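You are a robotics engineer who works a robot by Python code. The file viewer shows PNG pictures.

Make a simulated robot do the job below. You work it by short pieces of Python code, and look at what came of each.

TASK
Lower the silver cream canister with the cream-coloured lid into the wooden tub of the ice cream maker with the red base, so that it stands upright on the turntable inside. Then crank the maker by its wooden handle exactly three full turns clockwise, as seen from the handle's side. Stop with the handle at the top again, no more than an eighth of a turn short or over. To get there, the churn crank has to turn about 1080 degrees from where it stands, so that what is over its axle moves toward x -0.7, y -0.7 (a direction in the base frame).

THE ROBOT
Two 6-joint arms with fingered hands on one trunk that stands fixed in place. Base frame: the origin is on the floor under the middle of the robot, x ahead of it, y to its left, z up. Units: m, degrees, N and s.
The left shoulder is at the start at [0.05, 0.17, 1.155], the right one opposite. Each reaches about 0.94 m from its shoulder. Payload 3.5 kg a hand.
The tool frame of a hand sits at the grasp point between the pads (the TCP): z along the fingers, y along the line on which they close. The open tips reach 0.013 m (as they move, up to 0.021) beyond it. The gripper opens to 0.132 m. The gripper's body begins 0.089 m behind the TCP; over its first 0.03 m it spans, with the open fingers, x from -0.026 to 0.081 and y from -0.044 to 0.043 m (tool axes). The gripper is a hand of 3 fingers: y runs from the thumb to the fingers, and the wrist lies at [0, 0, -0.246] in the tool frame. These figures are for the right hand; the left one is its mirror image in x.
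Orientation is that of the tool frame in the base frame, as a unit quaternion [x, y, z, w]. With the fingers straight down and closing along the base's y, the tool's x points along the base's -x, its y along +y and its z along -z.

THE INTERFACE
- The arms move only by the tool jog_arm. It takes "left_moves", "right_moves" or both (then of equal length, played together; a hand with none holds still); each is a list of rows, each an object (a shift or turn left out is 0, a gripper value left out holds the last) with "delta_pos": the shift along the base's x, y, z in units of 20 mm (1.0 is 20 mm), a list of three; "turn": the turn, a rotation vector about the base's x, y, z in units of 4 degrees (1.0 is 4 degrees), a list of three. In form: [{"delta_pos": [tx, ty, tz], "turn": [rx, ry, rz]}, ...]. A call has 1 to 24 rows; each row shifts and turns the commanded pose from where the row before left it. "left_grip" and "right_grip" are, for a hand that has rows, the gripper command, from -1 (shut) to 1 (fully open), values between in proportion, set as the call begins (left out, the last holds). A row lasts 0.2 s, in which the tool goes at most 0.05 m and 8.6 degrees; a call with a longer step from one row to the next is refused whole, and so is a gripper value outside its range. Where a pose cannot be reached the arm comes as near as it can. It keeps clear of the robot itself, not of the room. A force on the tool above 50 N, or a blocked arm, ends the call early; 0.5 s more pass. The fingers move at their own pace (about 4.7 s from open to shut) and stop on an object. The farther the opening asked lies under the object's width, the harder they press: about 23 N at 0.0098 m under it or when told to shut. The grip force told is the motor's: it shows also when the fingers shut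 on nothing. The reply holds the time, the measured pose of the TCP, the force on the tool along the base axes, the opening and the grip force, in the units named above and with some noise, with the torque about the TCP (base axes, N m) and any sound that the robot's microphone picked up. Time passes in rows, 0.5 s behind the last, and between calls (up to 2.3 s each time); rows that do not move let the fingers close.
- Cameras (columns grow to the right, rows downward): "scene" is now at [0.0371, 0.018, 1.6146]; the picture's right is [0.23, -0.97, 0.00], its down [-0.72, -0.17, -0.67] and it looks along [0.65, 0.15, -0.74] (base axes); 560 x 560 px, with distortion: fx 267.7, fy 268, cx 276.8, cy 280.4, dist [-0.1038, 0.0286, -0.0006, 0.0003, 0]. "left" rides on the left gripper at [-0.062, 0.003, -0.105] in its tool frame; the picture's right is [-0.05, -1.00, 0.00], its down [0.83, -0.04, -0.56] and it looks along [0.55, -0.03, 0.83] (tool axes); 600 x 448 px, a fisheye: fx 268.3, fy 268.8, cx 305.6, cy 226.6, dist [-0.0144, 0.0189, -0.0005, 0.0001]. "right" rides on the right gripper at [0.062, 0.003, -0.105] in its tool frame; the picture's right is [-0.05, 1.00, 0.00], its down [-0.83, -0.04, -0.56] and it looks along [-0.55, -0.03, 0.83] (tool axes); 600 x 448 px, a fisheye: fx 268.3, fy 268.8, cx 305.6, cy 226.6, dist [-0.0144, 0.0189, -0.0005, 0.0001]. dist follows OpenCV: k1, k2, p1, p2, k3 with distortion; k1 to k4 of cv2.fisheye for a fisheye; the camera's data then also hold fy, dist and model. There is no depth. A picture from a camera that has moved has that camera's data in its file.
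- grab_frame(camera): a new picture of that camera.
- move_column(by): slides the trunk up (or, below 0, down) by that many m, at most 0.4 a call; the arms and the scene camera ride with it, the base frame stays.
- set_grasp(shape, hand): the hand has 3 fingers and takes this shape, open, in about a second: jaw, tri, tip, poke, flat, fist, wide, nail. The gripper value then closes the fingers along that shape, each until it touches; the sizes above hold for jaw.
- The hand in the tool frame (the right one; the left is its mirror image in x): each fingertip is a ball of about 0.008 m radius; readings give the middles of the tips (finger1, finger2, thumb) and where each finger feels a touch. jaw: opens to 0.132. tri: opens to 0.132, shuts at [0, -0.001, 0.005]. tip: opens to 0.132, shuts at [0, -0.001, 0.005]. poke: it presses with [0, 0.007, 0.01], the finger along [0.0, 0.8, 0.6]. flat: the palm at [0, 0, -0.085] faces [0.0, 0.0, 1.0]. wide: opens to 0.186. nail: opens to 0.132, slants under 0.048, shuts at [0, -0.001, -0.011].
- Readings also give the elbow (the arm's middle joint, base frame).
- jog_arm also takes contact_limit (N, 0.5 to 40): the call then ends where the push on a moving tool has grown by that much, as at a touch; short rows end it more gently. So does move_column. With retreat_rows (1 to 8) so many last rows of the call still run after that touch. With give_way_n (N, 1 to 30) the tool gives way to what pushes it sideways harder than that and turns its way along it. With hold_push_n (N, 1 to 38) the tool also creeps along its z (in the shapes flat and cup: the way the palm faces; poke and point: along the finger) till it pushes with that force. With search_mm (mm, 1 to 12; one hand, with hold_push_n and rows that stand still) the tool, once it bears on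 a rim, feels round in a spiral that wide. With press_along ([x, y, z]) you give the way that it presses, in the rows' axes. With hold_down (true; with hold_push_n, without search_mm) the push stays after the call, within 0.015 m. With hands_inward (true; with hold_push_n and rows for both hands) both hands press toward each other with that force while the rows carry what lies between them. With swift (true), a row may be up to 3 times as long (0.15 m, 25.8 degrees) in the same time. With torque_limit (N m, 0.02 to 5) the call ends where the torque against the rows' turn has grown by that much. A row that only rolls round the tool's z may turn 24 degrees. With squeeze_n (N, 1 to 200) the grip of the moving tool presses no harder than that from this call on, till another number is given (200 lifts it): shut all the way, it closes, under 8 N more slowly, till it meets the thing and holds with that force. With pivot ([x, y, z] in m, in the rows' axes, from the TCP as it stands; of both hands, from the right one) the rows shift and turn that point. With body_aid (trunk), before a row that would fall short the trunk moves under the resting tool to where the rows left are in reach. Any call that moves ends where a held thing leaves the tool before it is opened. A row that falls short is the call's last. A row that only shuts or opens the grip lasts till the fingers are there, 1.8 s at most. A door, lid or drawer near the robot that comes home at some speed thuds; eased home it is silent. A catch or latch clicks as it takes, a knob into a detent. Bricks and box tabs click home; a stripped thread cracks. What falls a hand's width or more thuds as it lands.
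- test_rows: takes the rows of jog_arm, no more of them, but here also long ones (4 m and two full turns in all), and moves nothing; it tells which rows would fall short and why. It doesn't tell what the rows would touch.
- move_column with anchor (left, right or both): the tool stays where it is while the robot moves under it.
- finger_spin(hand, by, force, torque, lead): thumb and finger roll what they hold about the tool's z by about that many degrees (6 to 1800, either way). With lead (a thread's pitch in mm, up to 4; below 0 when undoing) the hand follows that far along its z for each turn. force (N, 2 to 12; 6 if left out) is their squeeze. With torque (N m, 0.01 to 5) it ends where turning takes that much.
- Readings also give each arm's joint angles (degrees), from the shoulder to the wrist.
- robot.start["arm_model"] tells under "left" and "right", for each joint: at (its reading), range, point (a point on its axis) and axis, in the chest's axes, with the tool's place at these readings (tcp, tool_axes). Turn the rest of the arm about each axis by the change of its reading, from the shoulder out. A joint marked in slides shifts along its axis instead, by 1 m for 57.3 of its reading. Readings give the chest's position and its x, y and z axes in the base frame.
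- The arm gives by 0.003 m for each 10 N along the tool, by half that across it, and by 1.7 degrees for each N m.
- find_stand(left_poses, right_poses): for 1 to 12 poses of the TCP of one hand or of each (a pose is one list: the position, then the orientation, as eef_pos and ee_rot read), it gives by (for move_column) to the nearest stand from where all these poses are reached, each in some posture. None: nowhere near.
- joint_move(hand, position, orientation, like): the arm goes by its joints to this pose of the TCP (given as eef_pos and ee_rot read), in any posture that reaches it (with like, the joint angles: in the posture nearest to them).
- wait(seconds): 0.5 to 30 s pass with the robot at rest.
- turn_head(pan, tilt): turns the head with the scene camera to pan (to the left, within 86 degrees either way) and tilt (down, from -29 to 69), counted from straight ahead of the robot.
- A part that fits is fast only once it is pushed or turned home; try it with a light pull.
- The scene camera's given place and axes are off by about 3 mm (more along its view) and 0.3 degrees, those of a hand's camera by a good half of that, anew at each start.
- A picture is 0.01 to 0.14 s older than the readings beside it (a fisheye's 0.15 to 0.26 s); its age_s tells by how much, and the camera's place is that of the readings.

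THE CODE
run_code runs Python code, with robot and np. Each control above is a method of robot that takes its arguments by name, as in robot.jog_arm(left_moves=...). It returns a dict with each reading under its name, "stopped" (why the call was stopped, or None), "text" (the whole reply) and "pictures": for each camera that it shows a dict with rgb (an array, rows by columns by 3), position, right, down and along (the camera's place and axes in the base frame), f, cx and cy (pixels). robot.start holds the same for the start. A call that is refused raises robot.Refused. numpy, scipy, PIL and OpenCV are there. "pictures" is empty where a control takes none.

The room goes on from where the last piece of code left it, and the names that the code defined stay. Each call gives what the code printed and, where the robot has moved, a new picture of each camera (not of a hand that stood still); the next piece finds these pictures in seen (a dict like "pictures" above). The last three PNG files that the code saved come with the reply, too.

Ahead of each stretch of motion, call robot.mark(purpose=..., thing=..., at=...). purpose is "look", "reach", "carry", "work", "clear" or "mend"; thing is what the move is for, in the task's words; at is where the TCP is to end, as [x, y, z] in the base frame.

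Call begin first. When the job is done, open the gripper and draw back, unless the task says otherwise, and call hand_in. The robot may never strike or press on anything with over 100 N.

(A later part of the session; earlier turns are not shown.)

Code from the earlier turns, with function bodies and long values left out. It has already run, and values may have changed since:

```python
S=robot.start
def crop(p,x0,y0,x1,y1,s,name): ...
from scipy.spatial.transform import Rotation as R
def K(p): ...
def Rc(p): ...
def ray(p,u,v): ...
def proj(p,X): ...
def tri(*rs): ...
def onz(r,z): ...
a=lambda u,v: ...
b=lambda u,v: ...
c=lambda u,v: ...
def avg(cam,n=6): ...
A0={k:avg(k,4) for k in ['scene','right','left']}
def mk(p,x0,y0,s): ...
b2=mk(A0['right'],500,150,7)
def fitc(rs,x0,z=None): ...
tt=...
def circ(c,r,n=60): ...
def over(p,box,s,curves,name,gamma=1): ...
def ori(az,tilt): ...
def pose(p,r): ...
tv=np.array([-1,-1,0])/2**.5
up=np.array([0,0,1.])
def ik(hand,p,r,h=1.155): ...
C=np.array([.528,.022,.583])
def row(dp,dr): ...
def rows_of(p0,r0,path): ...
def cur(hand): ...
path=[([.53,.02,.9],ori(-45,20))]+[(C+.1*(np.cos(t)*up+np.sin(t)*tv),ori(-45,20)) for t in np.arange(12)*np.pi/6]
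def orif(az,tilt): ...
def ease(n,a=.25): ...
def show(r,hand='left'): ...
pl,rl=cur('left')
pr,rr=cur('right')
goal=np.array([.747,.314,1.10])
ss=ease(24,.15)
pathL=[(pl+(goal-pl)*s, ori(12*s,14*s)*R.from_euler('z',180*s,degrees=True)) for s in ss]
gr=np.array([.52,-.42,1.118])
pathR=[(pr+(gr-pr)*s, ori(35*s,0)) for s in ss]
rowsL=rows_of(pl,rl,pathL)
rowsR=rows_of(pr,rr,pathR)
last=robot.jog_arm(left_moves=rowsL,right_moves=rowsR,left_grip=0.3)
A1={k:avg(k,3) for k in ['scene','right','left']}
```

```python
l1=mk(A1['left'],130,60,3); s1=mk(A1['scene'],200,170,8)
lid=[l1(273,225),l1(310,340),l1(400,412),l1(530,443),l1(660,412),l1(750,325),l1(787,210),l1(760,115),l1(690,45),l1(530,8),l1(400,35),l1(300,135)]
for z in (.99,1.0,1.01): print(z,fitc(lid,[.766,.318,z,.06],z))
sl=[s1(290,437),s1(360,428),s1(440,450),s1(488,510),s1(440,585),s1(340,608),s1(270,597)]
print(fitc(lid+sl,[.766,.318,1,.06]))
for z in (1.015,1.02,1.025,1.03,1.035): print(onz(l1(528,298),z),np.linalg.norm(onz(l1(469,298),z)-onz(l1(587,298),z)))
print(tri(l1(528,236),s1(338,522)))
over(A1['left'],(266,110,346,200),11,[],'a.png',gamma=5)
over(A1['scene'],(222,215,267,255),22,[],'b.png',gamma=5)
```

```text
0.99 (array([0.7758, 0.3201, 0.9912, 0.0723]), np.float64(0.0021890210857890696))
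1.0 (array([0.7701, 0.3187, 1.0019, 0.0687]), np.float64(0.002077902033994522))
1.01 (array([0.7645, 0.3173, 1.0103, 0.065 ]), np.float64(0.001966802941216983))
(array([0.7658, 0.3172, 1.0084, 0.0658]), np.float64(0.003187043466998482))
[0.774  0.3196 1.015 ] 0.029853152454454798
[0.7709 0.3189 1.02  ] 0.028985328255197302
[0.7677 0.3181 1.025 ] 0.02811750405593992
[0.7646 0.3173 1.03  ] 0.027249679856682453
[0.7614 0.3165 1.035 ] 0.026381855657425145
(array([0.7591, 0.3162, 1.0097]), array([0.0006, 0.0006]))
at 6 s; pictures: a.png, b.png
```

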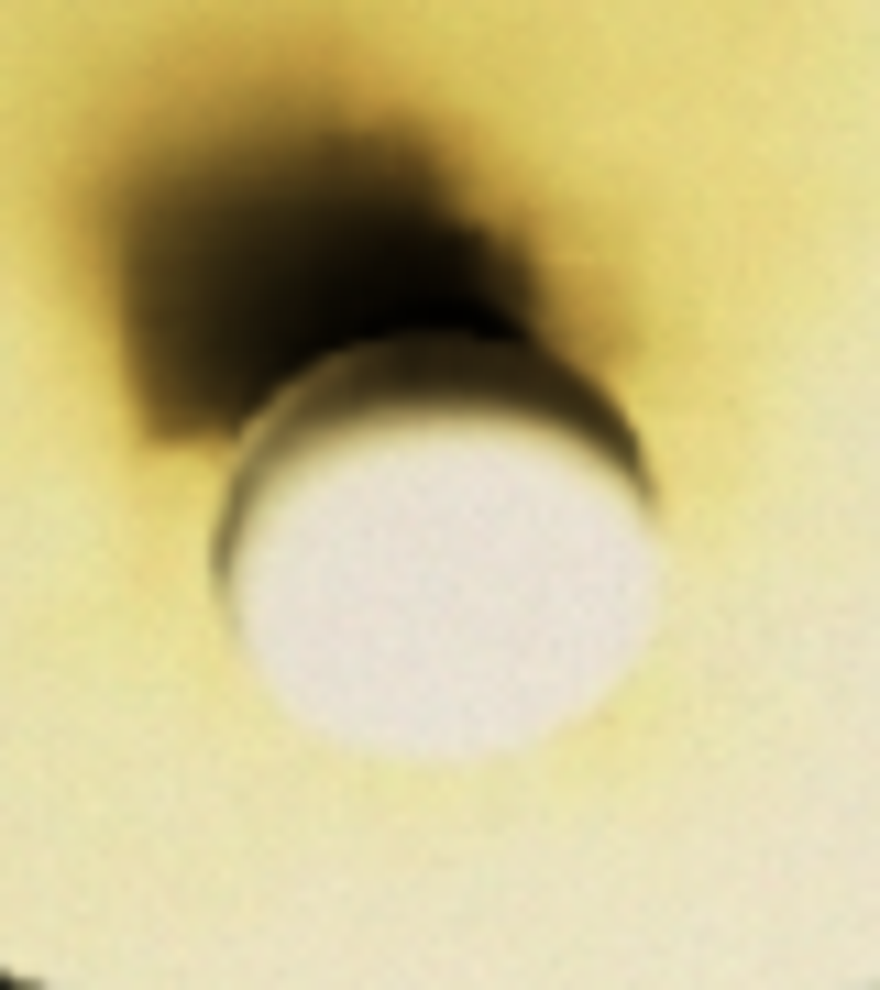

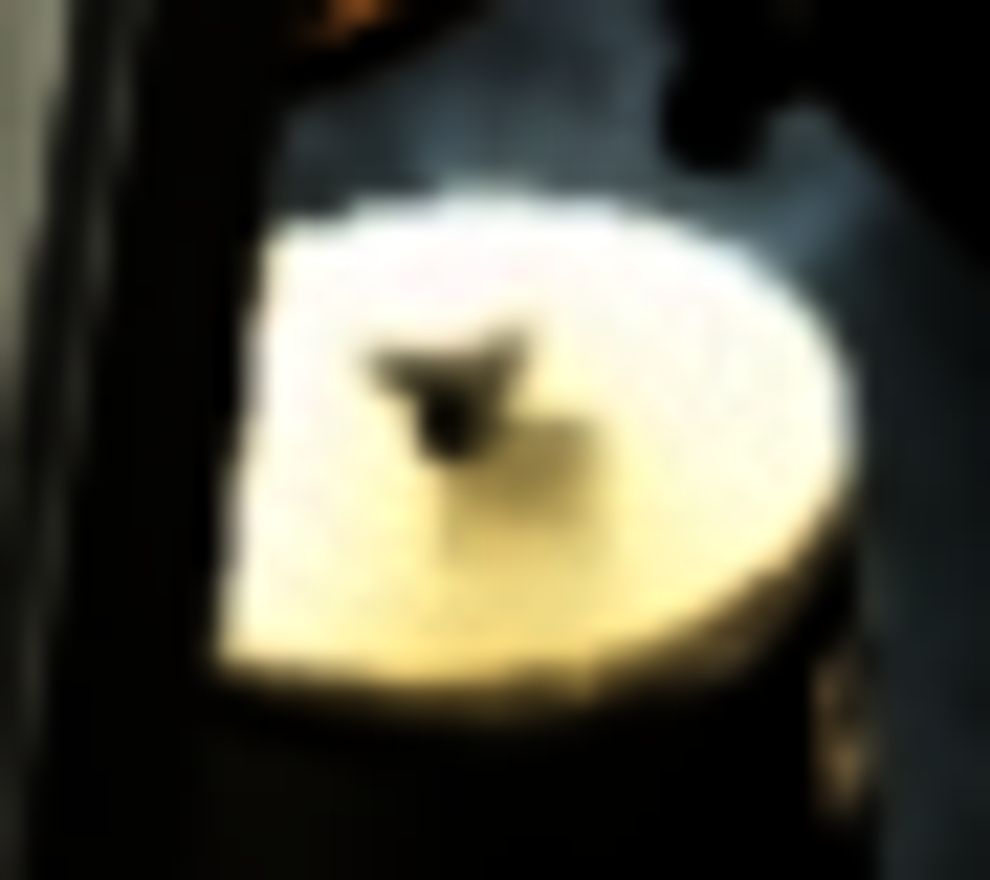

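```python
l2=mk(A1['left'],266,110,11); s2=mk(A1['scene'],222,215,22)
kt=[l2(232,600),l2(290,710),l2(450,762),l2(600,700),l2(662,575),l2(590,455),l2(440,412),l2(290,475)]
for z in (1.025,1.03,1.035,1.04): print(z,fitc(kt,[.766,.318,z,.014],z))
kb=[l2(440,330),l2(330,352),l2(250,425),l2(560,362),l2(630,440)]
for z in (1.012,1.016,1.02,1.024): print(z,[round(float(np.linalg.norm(onz(r,z)[:2]-[.7658,.3176])),4) for r in kb])
print(tri(l2(440,412),s2(445,345)),tri(l2(440,330),s2(447,395)))
# body silhouette from the right camera's first picture (side view) gives the axis
def linedist(r,c):
    o,d=r; n=np.array([-d[1],d[0]])/np.hypot(d[0],d[1]); return float(n@(np.array(c)-o[:2]))
for r in [b2(480,300),b2(600,385),b2(690,447),b2(260,590),b2(370,705),b2(480,835)]: print(round(linedist(r,[.7658,.3176]),4))
```

```text
1.025 (array([0.7715, 0.3195, 1.0251, 0.014 ]), np.float64(0.0004972041183737719))
1.03 (array([0.7682, 0.3187, 2.3525, 0.0136]), np.float64(0.00048186206340403506))
1.035 (array([0.765 , 0.3179, 1.035 , 0.0131]), np.float64(0.00046650713536822846))
1.04 (array([ 0.7617,  0.317 , 18.3338,  0.0127]), np.float64(0.00045116763195407125))
1.012 [0.0068, 0.0091, 0.0132, 0.009, 0.0129]
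1.016 [0.009, 0.0103, 0.0129, 0.0102, 0.0126]
1.02 [0.0112, 0.0119, 0.0131, 0.0117, 0.0127]
1.024 [0.0134, 0.0137, 0.0137, 0.0134, 0.0132]
(array([0.7531, 0.3134, 1.0346]), array([0.0009, 0.0009])) (array([0.7526, 0.3135, 1.025 ]), array([0.0006, 0.0006]))
-0.0626
-0.0642
-0.0664
0.0621
0.0619
0.0633
at 6 s; pictures: none, as the robot has not moved
```

```python
cmd=pathL[-1]
def line(p0,r0,p1,r1,n,a=.3):
    dv=(r1*r0.inv()).as_rotvec()
    return [(p0+(np.array(p1)-p0)*s,R.from_rotvec(dv*s)*r0) for s in ease(n,a)]
def play(path,**kw):
    global last,cmd
    last=robot.jog_arm(left_moves=rows_of(*cmd,path),**kw)
    cmd=(np.array(path[-1][0]),path[-1][1]) if not last['stopped'] else cur('left')
    return last
play(line(*cmd,[.7644,.3175,1.027],orif(12,14),8),left_grip=-0.28)
show(last); print(last['left_fingertips'])
A2={k:avg(k,2) for k in ['left']}
c0=[.7655,.3177]
over(A2['left'],(140,60,480,350),3.2,[circ(c0+[1.008],.066),circ(c0+[1.0345],.0132,30),circ(c0+[1.024],.0132,30),circ(c0+[.833],.063)],'a.png',gamma=2.5)
```

```text
stopped None t 8.0 
  eef_pos: [0.7636, 0.318, 1.0288] 
  ee_rot: [0.987, 0.105, 0.12, -0.013] 
  contact_force: [-0.4, 0.2, -0.4] 
  wrist_torque: [0.03, 0.03, -0.01] 
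  gripper_width: 0.0474 
  grip_force: 0.0 
  joint angles: [11.7, 99.6, 0.0, 14.8, 0.0, -85.7, -89.5]
[[-0.0119, 0.0322, 0.0049], [0.0119, 0.0317, 0.0052], [0.0003, -0.0317, 0.004]]
at 8 s; pictures: scene, left, a.png
```

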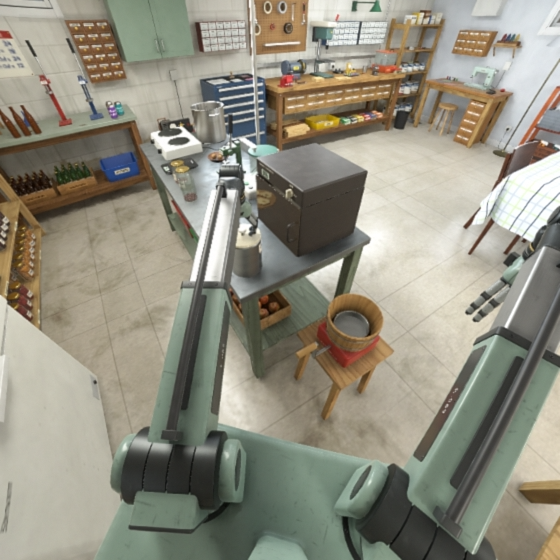

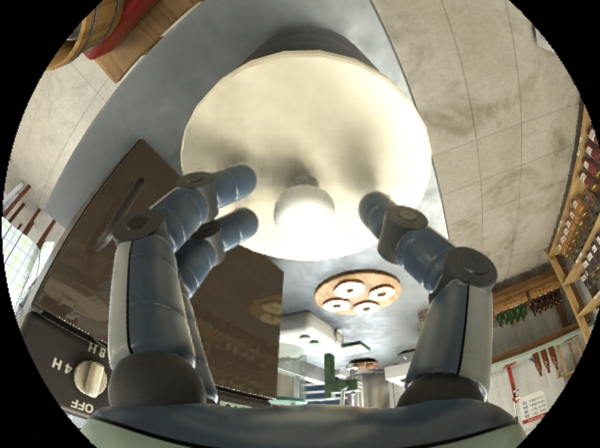

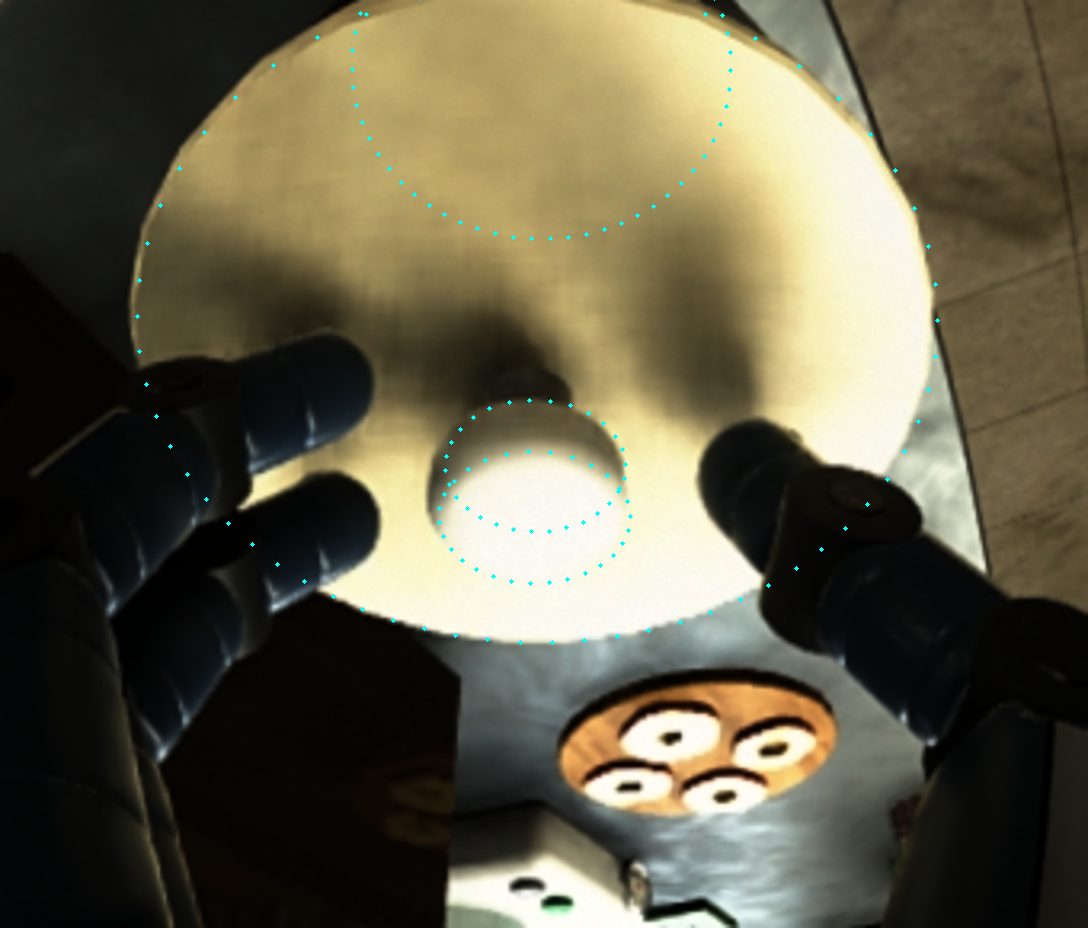

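```python
p1=cmd[0]+[.0005,-.0008,-.0015]
play([(p1,cmd[1])]*7,left_grip=-1)
print(last['text'])
```

```text
time: 10.0
left_eef_pos: [0.7652, 0.3197, 1.024]
left_ee_rot: [0.987, 0.106, 0.119, -0.012]
left_contact_force: [0.4, 2.5, 0.1]
left_mean force: [0.26, 0.15, 1.25]
left_wrist_torque: [-0.01, 0.03, -0.03]
left_gripper_width: 0.0203
left_grip_force: 22.1
left_shape: jaw
left_fingertips: [[-0.0122, 0.0146, 0.002], [0.0116, 0.0154, 0.005], [0.0005, -0.0153, 0.002]]
left_touch: [[-0.014, 0.0123, 0.0076], [0.0102, 0.0138, -0.0002], [0.0008, -0.0112, -0.0029]]
left_joint angles: [11.7, 99.3, 0.0, 14.9, -0.1, -85.5, -89.4]
left_elbow: [0.6092, 0.2849, 1.2486]
right_eef_pos: [0.5228, -0.4187, 1.1176]
right_ee_rot: [-0.3, 0.954, 0.001, 0.0]
right_contact_force: [-0.7, 0.0, 0.9]
right_mean force: [0.03, -0.2, -0.05]
right_wrist_torque: [0.0, -0.02, -0.02]
right_gripper_width: 0.1319
right_grip_force: 0.0
right_shape: jaw
right_fingertips: [[0.0118, 0.0738, 0.0046], [-0.0114, 0.0741, 0.0047], [-0.0002, -0.0745, 0.0043]]
right_joint angles: [28.0, 111.5, 0.0, 8.8, 0.1, -111.6, -152.9]
right_elbow: [0.4389, -0.3773, 1.3276]
left joints allow a turn about the tool's z of: [80.0, -260.0]
trunk travel left (down, up): [-0.64, 0.07]
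chest position: [-0.0003, 0.0008, 1.1532]
chest axes: [[1.0, 0.0001, -0.0007], [-0.0001, 1.0, -0.0003], [0.0007, 0.0003, 1.0]]
head pan, tilt: [13.1, 47.8]
at 10 s; pictures: scene, left
```

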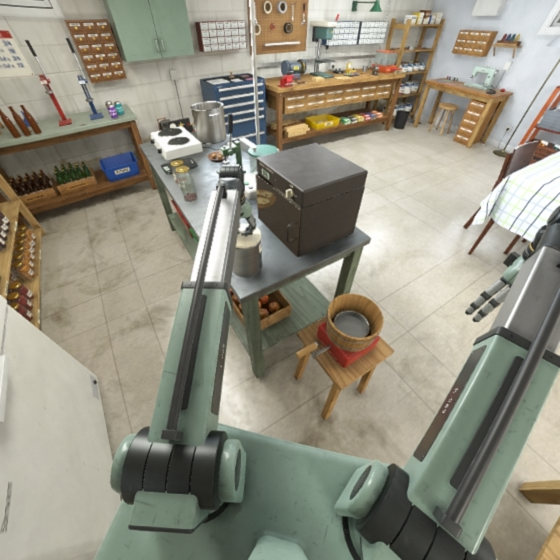

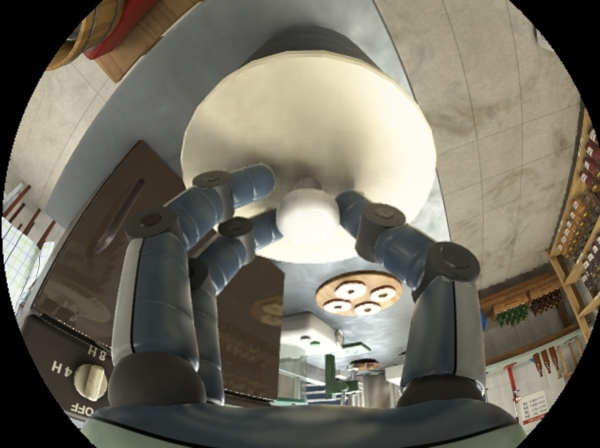

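```python
robot.mark(purpose='carry',thing='silver cream canister',at=[.70,-.149,.825])
play(line(*cmd,cmd[0]+[-.002,-.001,.032],cmd[1],6,.5))
print(last['text'])
A3={k:avg(k,3) for k in ['scene','left']}
c0=[.7635,.3167]; dz=.028
cs=[circ(c0+[1.008+dz],.066),circ(c0+[1.0345+dz],.0132,30),circ(c0+[1.024+dz],.0132,30),circ(c0+[.833+dz],.063)]
over(A3['left'],(140,0,480,300),3.2,cs,'a.png',gamma=1.3)
over(A3['scene'],(210,200,290,290),10,[cs[0],cs[3]],'b.png')
```

```text
time: 12.4
left_eef_pos: [0.7626, 0.3148, 1.0569]
left_ee_rot: [0.987, 0.106, 0.118, -0.014]
left_contact_force: [1.1, 0.5, -15.5]
left_wrist_torque: [0.04, 0.12, 0.03]
left_gripper_width: 0.0154
left_grip_force: 23.2
left_shape: jaw
left_fingertips: [[-0.0124, 0.0121, 0.0013], [0.0116, 0.0154, 0.005], [0.0002, -0.0137, 0.0019]]
left_touch: [[-0.0102, 0.0127, 0.0009], [0.01, 0.0149, -0.0013], [0.0007, -0.0089, -0.0028]]
left_joint angles: [11.5, 102.1, 0.0, 15.0, -0.2, -88.3, -89.3]
left_elbow: [0.6057, 0.2817, 1.2786]
right_eef_pos: [0.5232, -0.419, 1.1172]
right_ee_rot: [-0.3, 0.954, 0.002, -0.001]
right_contact_force: [-0.1, -0.1, 0.8]
right_wrist_torque: [-0.02, 0.02, 0.0]
right_gripper_width: 0.1319
right_grip_force: 0.1
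right_shape: jaw
right_fingertips: [[0.0118, 0.0738, 0.0046], [-0.0114, 0.0741, 0.0047], [-0.0002, -0.0745, 0.0043]]
right_joint angles: [28.0, 111.5, 0.0, 8.8, 0.1, -111.6, -153.0]
right_elbow: [0.4389, -0.3773, 1.3276]
left joints allow a turn about the tool's z of: [80.0, -260.0]
trunk travel left (down, up): [-0.64, 0.07]
chest position: [0.0024, -0.0007, 1.1541]
chest axes: [[1.0, 0.0, -0.0014], [0.0, 1.0, -0.0003], [0.0014, 0.0003, 1.0]]
head pan, tilt: [13.1, 47.8]
at 12 s; pictures: scene, left, a.png, b.png
```

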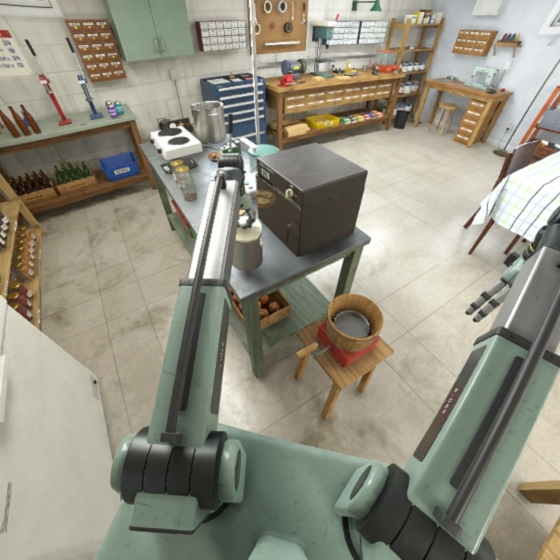

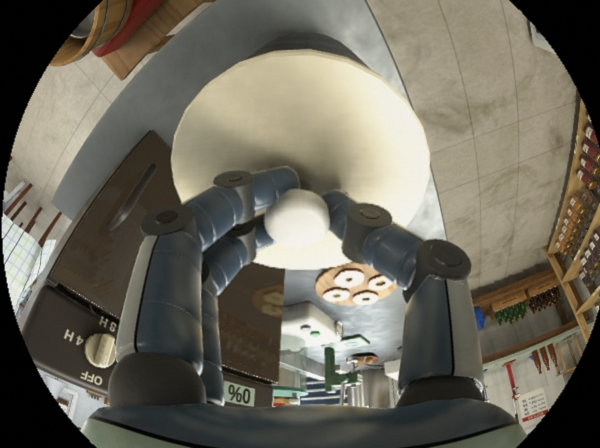

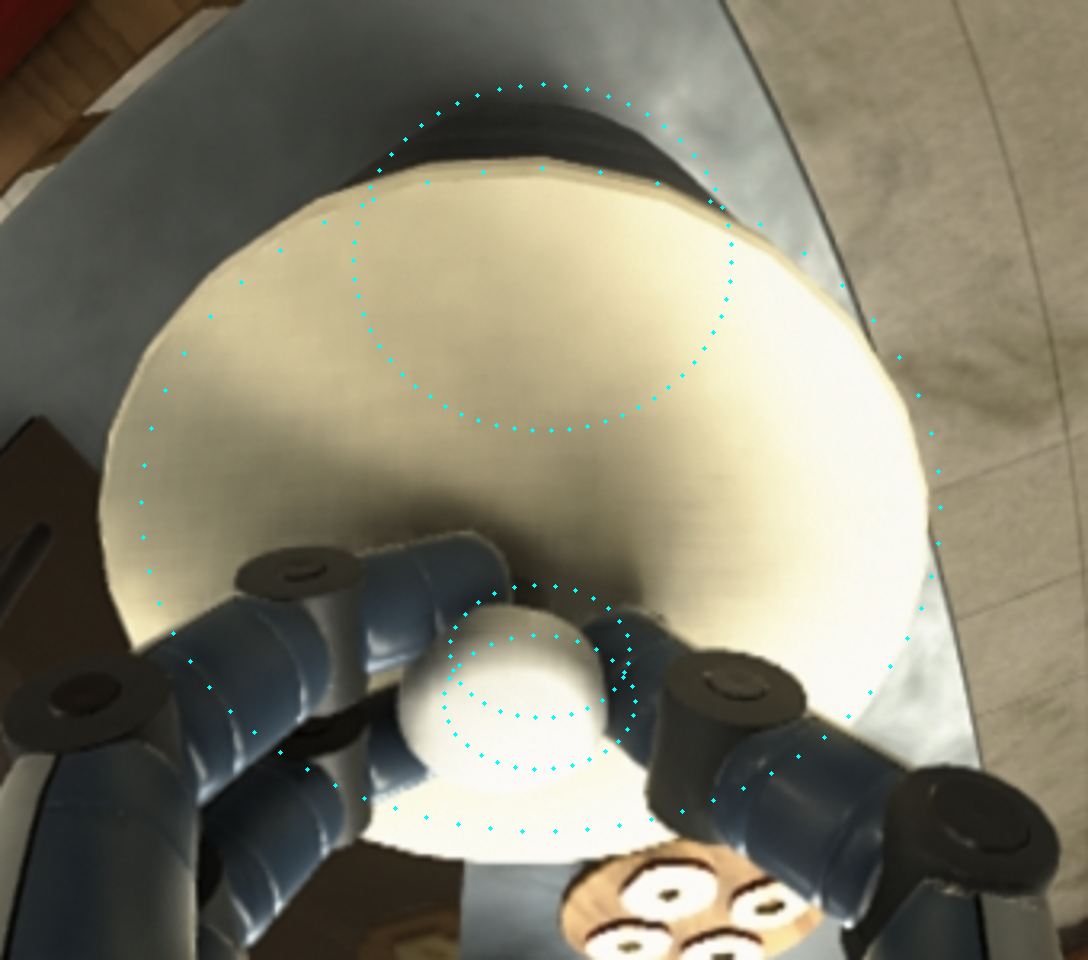

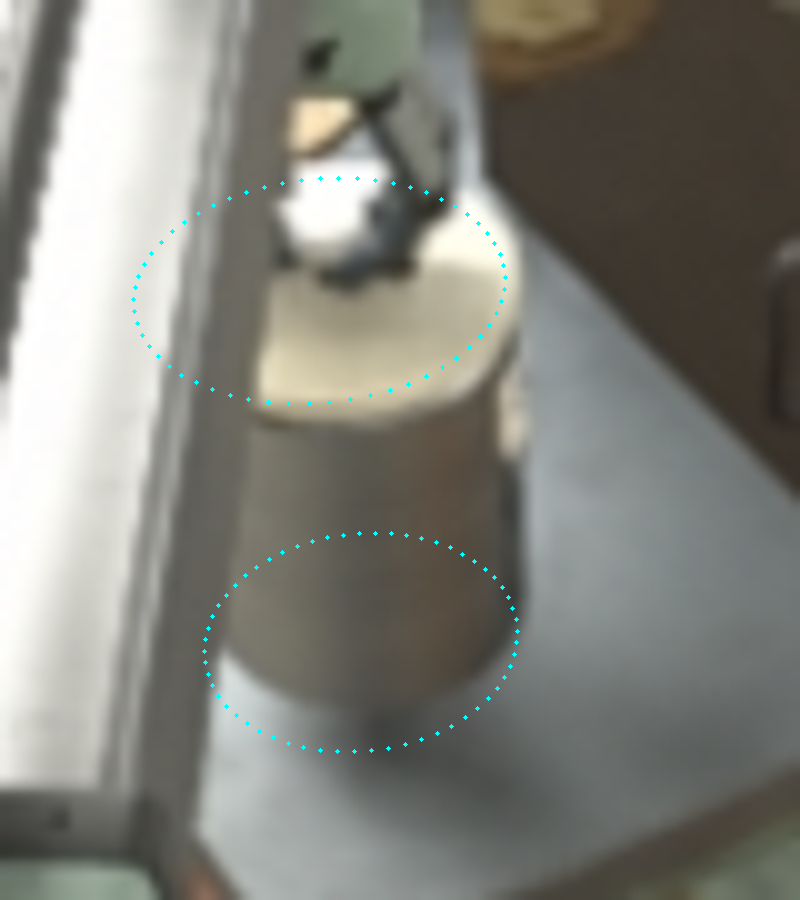

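```python
def sm(x): x=np.clip(x,0,1); return x*x*(3-2*x)
p0=cmd[0].copy(); p1=np.array([.697,-.144,.958])
path=[]
for s in ease(24,.4):
    p=p0+(p1-p0)*s; p[2]=p0[2]+.008*sm(s/.3)+(p1[2]-p0[2]-.008)*np.clip((s-.6)/.4,0,1)**2
    path.append((p,orif(12-38*s,14)))
t=robot.test_rows(left_moves=rows_of(*cmd,path))['text']; print(t)
if t.startswith('every'):
    play(path); show(last); print(last['left_fingertips'],last['left_touch'])
    A4={k:avg(k,3) for k in ['scene','left','right']}
    crop(A4['scene'],300,240,420,380,7,'a.png'); crop(A4['right'],290,150,450,340,5.5,'b.png'); crop(A4['left'],160,0,450,150,3.6,'c.png')
```

```text
every row is in reach
left fingertips at the last pose, as now bent (base frame): [[0.681, -0.151, 0.954], [0.701, -0.164, 0.957], [0.703, -0.133, 0.957]]
stopped None t 18.1 
  eef_pos: [0.6958, -0.1453, 0.9587] 
  ee_rot: [0.967, -0.224, 0.117, 0.027] 
  contact_force: [0.4, 0.8, -15.0] 
  wrist_torque: [0.08, 0.04, -0.01] 
  gripper_width: 0.0154 
  grip_force: 22.3 
  joint angles: [-26.1, 93.8, 0.0, 13.8, 0.0, -80.0, -90.0]
[[-0.0115, 0.012, 0.0023], [0.0123, 0.0136, 0.0051], [-0.0003, -0.0127, 0.0027]] [[-0.013, 0.0122, 0.0028], [0.01, 0.016, -0.0005], [0.0016, -0.0086, -0.003]]
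at 18 s; pictures: scene, left, a.png, b.png, c.png
```

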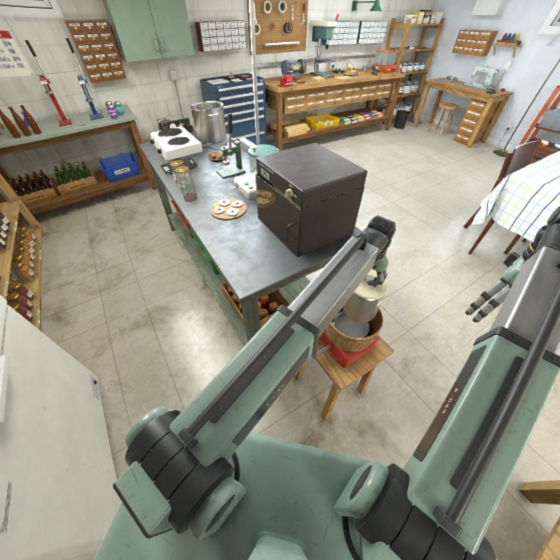

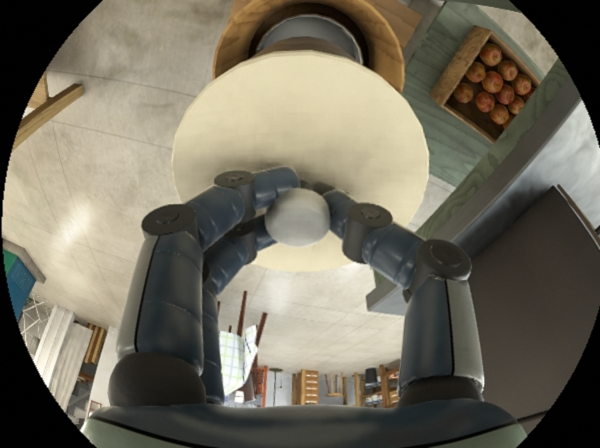

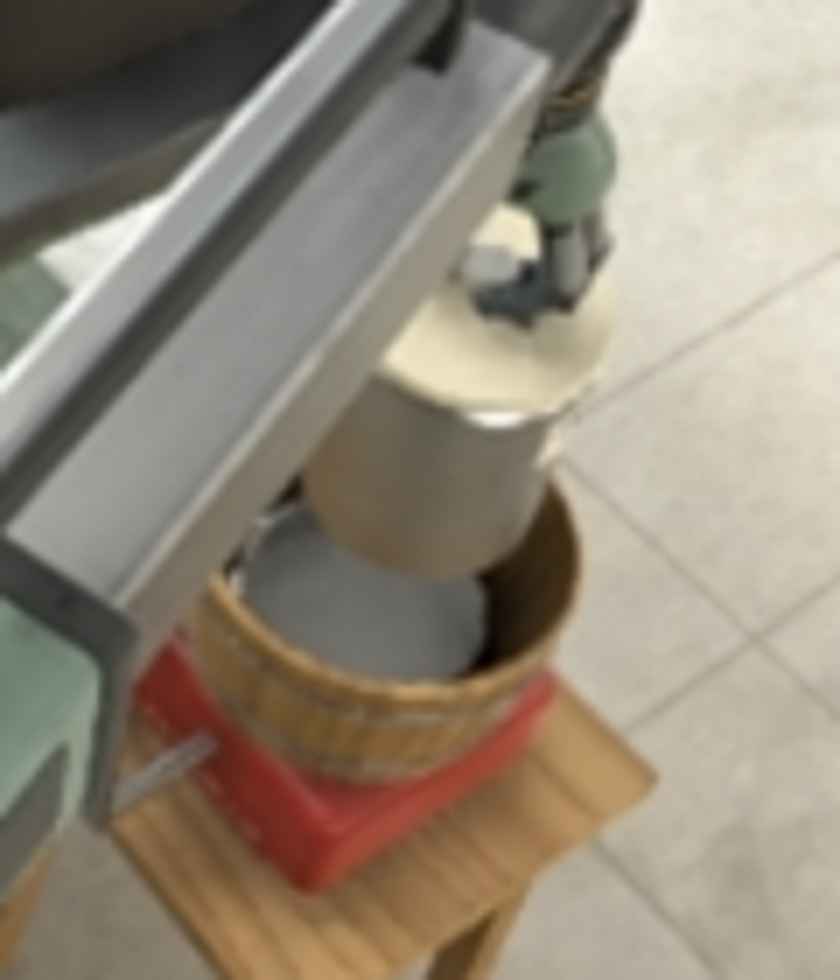

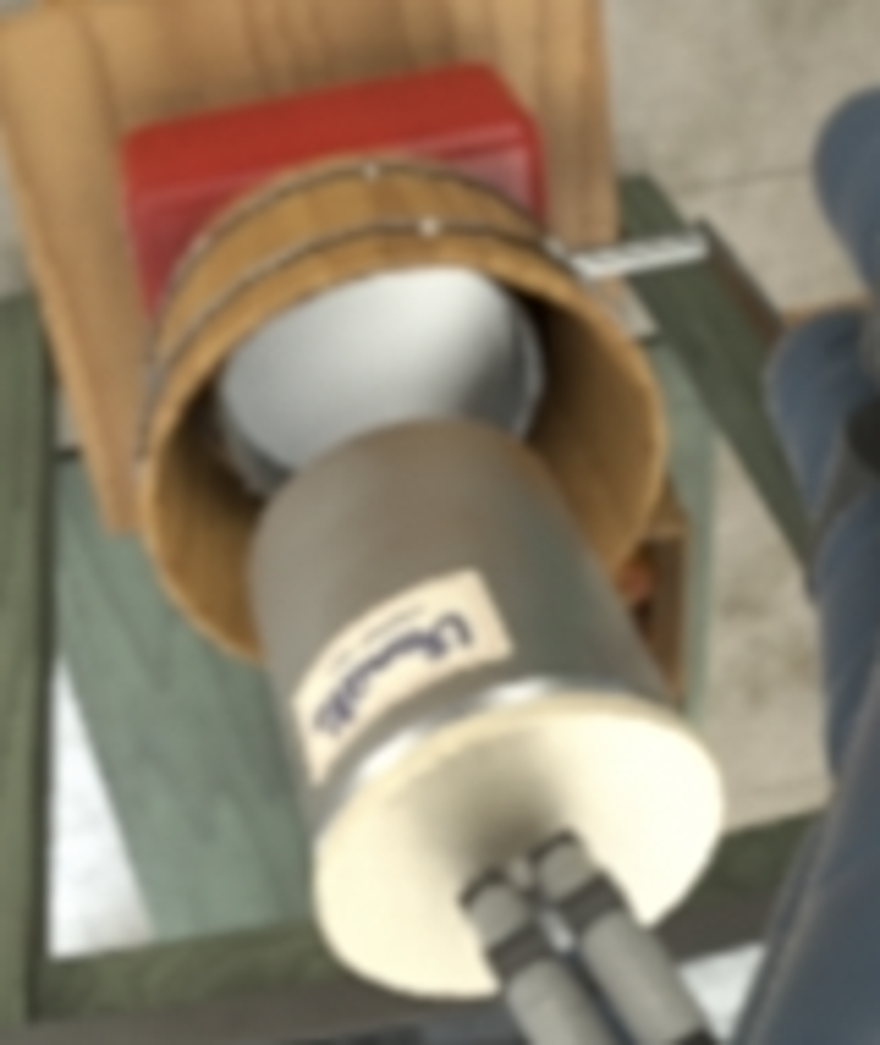

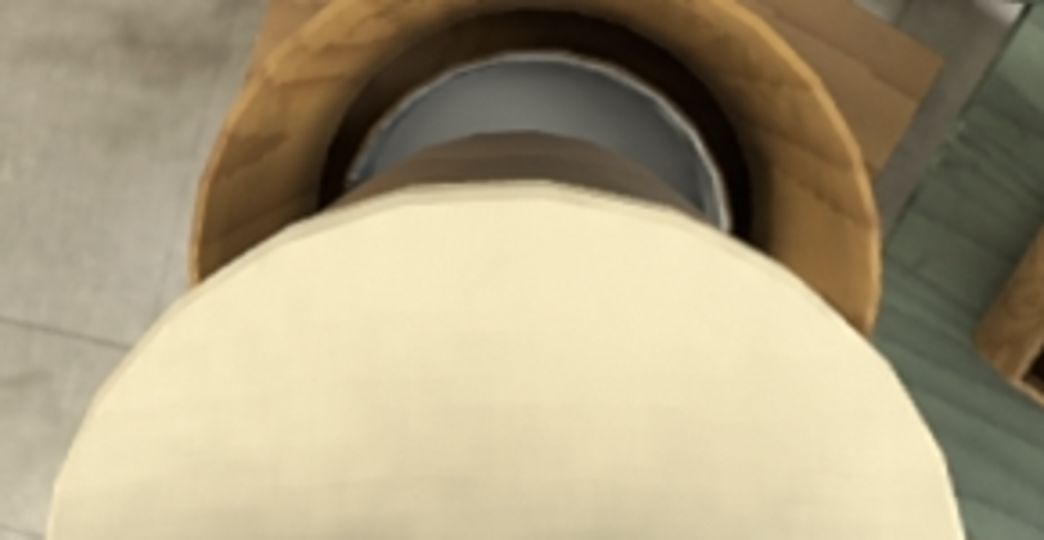

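```python
s4=mk(A4['scene'],300,240,7); r4=mk(A4['right'],290,150,5.5); l4=mk(A4['left'],160,0,3.6)
bot=[s4(307,500),s4(345,548),s4(420,576),s4(490,565),s4(525,533),r4(255,540),r4(295,472),r4(360,432),r4(440,417),r4(510,437),l4(385,170),l4(440,143),l4(515,131),l4(590,143),l4(650,172)]
print('bottom',fitc(bot,[.7,-.15,.77,.06]))
l0=lambda u,v: ray(A4['left'],u,v)
lid=[r4(318,890),r4(365,970),r4(460,997),r4(660,915),r4(722,810),r4(680,738),r4(560,718),r4(420,768),s4(390,360),s4(470,398),s4(550,395),s4(612,320),l4(520,198),l4(300,232),l4(740,248),l4(110,385),l4(920,410),l0(172,165),l0(428,165),l0(300,271)]
print('lid',fitc(lid,[.7,-.15,.94,.066]))
cup=[l4(350,178),l4(400,100),l4(470,62),l4(545,52),l4(620,70),l4(690,125),l4(730,220),r4(543,380),r4(525,315),r4(214,410),r4(235,465),s4(488,620),s4(232,580),s4(270,515)]
print('cup',fitc(cup,[.7,-.15,.66,.076]),fitc(cup+tt,[.7,-.15,.66,.076]))
rim4=[l4(192,240),l4(225,115),l4(310,15),l4(750,12),l4(840,110),l4(880,240),r4(667,430),r4(625,565),r4(600,305),r4(138,500),r4(180,605),r4(245,657),s4(582,560),s4(530,655),s4(420,698),s4(280,660)]
print('rim',fitc(rim4,[.7,-.15,.74,.11]))
```

```text
bottom (array([ 0.7058, -0.1542,  0.7786,  0.0641]), np.float64(0.0015133057144999518))
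lid (array([ 0.6987, -0.1499,  0.9421,  0.0673]), np.float64(0.004677874341668761))
cup (array([ 0.7025, -0.1487,  0.6613,  0.0766]), np.float64(0.0014120351593205488)) (array([ 0.7019, -0.149 ,  0.6622,  0.0764]), np.float64(0.0035951581682508865))
rim (array([ 0.7022, -0.1473,  0.7379,  0.1125]), np.float64(0.005411684879267339))
at 18 s; pictures: none, as the robot has not moved
```

```python
play(line(*cmd,cmd[0]+[.002,.0025,-.098],orif(-26,11.5),10,.35)); show(last)
if not last['stopped'] and last['left_contact_force'][2]<-12:
    play([(cmd[0]+[0,0,-.004*(i+1)],cmd[1]) for i in range(14)],contact_limit=8); print(last['text'])
A5={k:avg(k,3) for k in ['scene','left','right']}
crop(A5['scene'],300,260,420,380,7,'a.png'); crop(A5['right'],290,150,450,310,5.5,'b.png'); crop(A5['left'],160,0,450,150,3.6,'c.png')
```

```text
stopped None t 20.4 
  eef_pos: [0.6986, -0.1412, 0.8601] 
  ee_rot: [0.969, -0.224, 0.099, 0.023] 
  contact_force: [-0.6, 0.5, -15.1] 
  wrist_torque: [0.09, 0.03, 0.01] 
  gripper_width: 0.0154 
  grip_force: 23.4 
  joint angles: [-25.7, 85.6, 0.0, 14.4, 0.1, -73.9, -90.4]
time: 23.5
left_eef_pos: [0.6989, -0.1414, 0.8219]
left_ee_rot: [0.97, -0.224, 0.097, 0.022]
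left_contact_force: [0.6, -0.7, -11.9]
left_wrist_torque: [0.11, 0.1, 0.01]
left_gripper_width: 0.0158
left_grip_force: 23.0
left_shape: jaw
left_fingertips: [[-0.0115, 0.012, 0.0023], [0.0121, 0.0128, 0.0043], [0.0, -0.0124, 0.0017]]
left_touch: [[-0.0133, 0.0113, 0.0055], [0.0107, 0.0136, -0.0017], [0.0016, -0.0099, -0.0034]]
left_joint angles: [-25.6, 82.3, 0.0, 14.6, 0.1, -70.8, -90.5]
left_elbow: [0.5642, -0.0762, 1.0775]
right_eef_pos: [0.5219, -0.4208, 1.1175]
right_ee_rot: [-0.3, 0.954, 0.002, -0.001]
right_contact_force: [-0.1, 0.3, 0.5]
right_wrist_torque: [-0.01, 0.02, 0.0]
right_gripper_width: 0.1319
right_grip_force: 0.1
right_shape: jaw
right_fingertips: [[0.0118, 0.0738, 0.0046], [-0.0114, 0.0741, 0.0047], [-0.0002, -0.0745, 0.0043]]
right_joint angles: [28.0, 111.5, 0.0, 8.8, 0.1, -111.6, -153.0]
right_elbow: [0.4389, -0.3773, 1.3276]
left joints allow a turn about the tool's z of: [80.0, -260.0]
trunk travel left (down, up): [-0.64, 0.07]
chest position: [0.0013, -0.0, 1.1551]
chest axes: [[1.0, 0.0, -0.001], [0.0, 1.0, 0.0008], [0.001, -0.0008, 1.0]]
head pan, tilt: [13.1, 47.8]
stopped in row 13 (left hand): the force on the tool changed by as much as was asked; the commanded pose now lies on the row's line, as far along as the tool got
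at 23 s; pictures: scene, left, a.png, b.png, c.png
```

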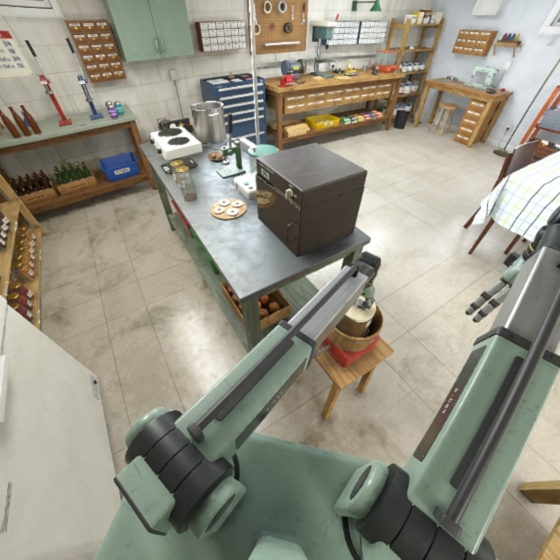

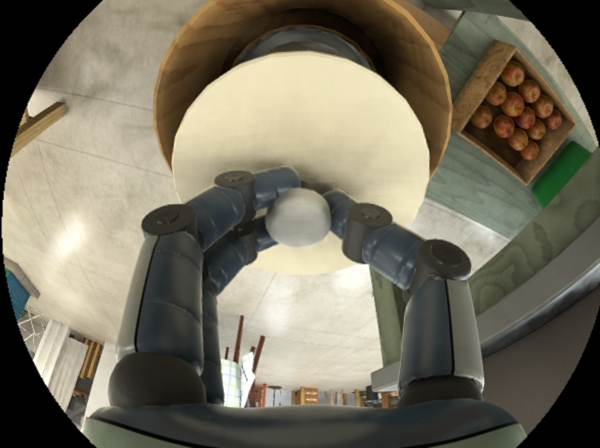

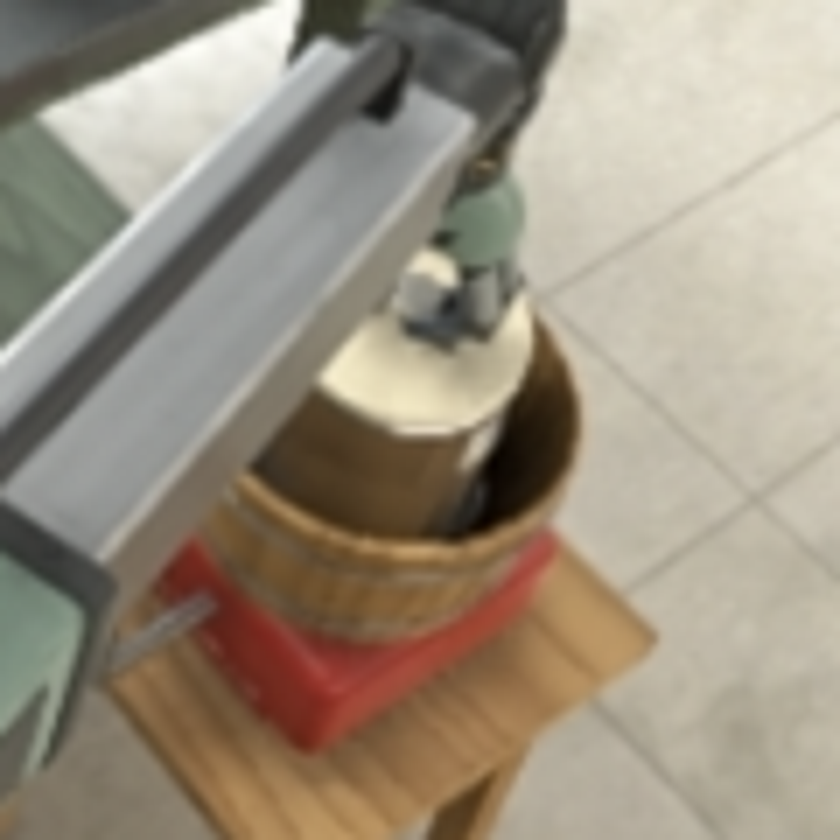

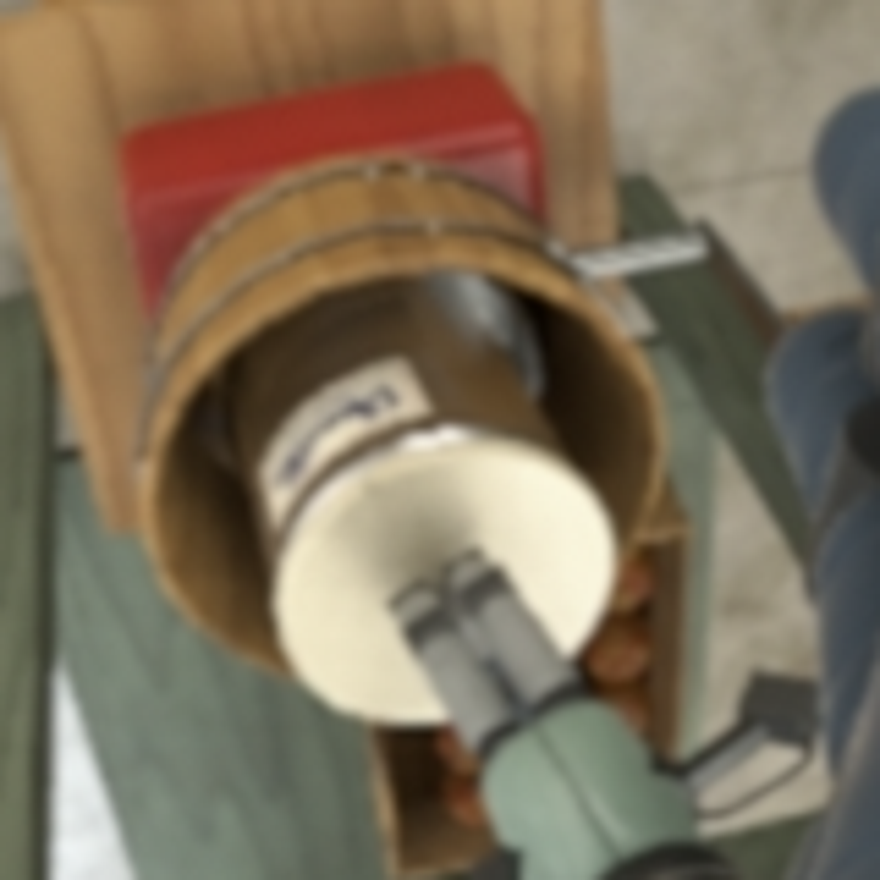

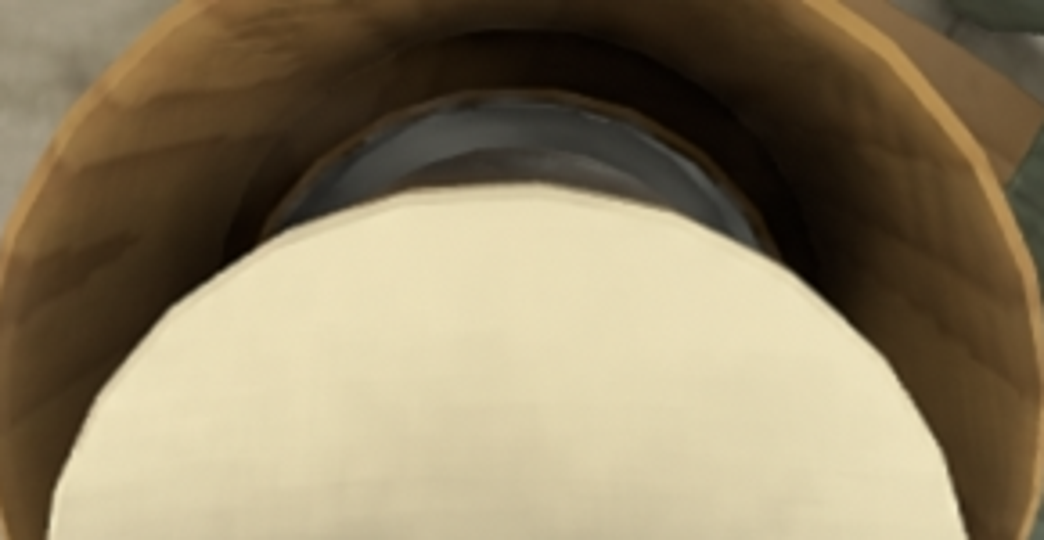

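```python
cmd=(np.array([.699,-.1415,.8219]),orif(-26,11.5))
play([(cmd[0]+[0,0,-.0015*(i+1)],cmd[1]) for i in range(2)]); show(last)
if last['left_contact_force'][2]>-8:
    robot.mark(purpose='clear',thing='silver cream canister',at=[.685,-.135,.88])
    play([cmd]*5,left_grip=-0.15); show(last); print(last['left_fingertips'],last.get('left_touch'))
A6={k:avg(k,3) for k in ['scene','left','right']}
crop(A0['scene'],290,335,340,370,20,'a.png'); crop(A0['right'],370,55,455,115,12,'b.png'); crop(A0['left'],388,72,448,138,15,'c.png')
```

```text
stopped None t 24.0 
  eef_pos: [0.6991, -0.1418, 0.8216] 
  ee_rot: [0.969, -0.225, 0.098, 0.022] 
  contact_force: [1.4, -1.4, -7.5] 
  wrist_torque: [0.11, 0.12, 0.02] 
  gripper_width: 0.0159 
  grip_force: 23.4 
  joint angles: [-25.6, 82.3, 0.0, 14.6, 0.1, -70.6, -90.5]
stopped None t 28.1 
  eef_pos: [0.6988, -0.1418, 0.8223] 
  ee_rot: [0.969, -0.225, 0.097, 0.021] 
  contact_force: [-1.4, 0.5, 0.2] 
  wrist_torque: [-0.03, 0.02, -0.02] 
  gripper_width: 0.0563 
  grip_force: 0.0 
  joint angles: [-25.7, 82.3, 0.0, 14.7, 0.0, -70.9, -90.5]
[[-0.0119, 0.0363, 0.0051], [0.0117, 0.0364, 0.0048], [-0.001, -0.0373, 0.0046]] [[-0.0172, 0.0369, 0.0134], None, None]
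at 28 s; pictures: scene, left, a.png, b.png, c.png
```

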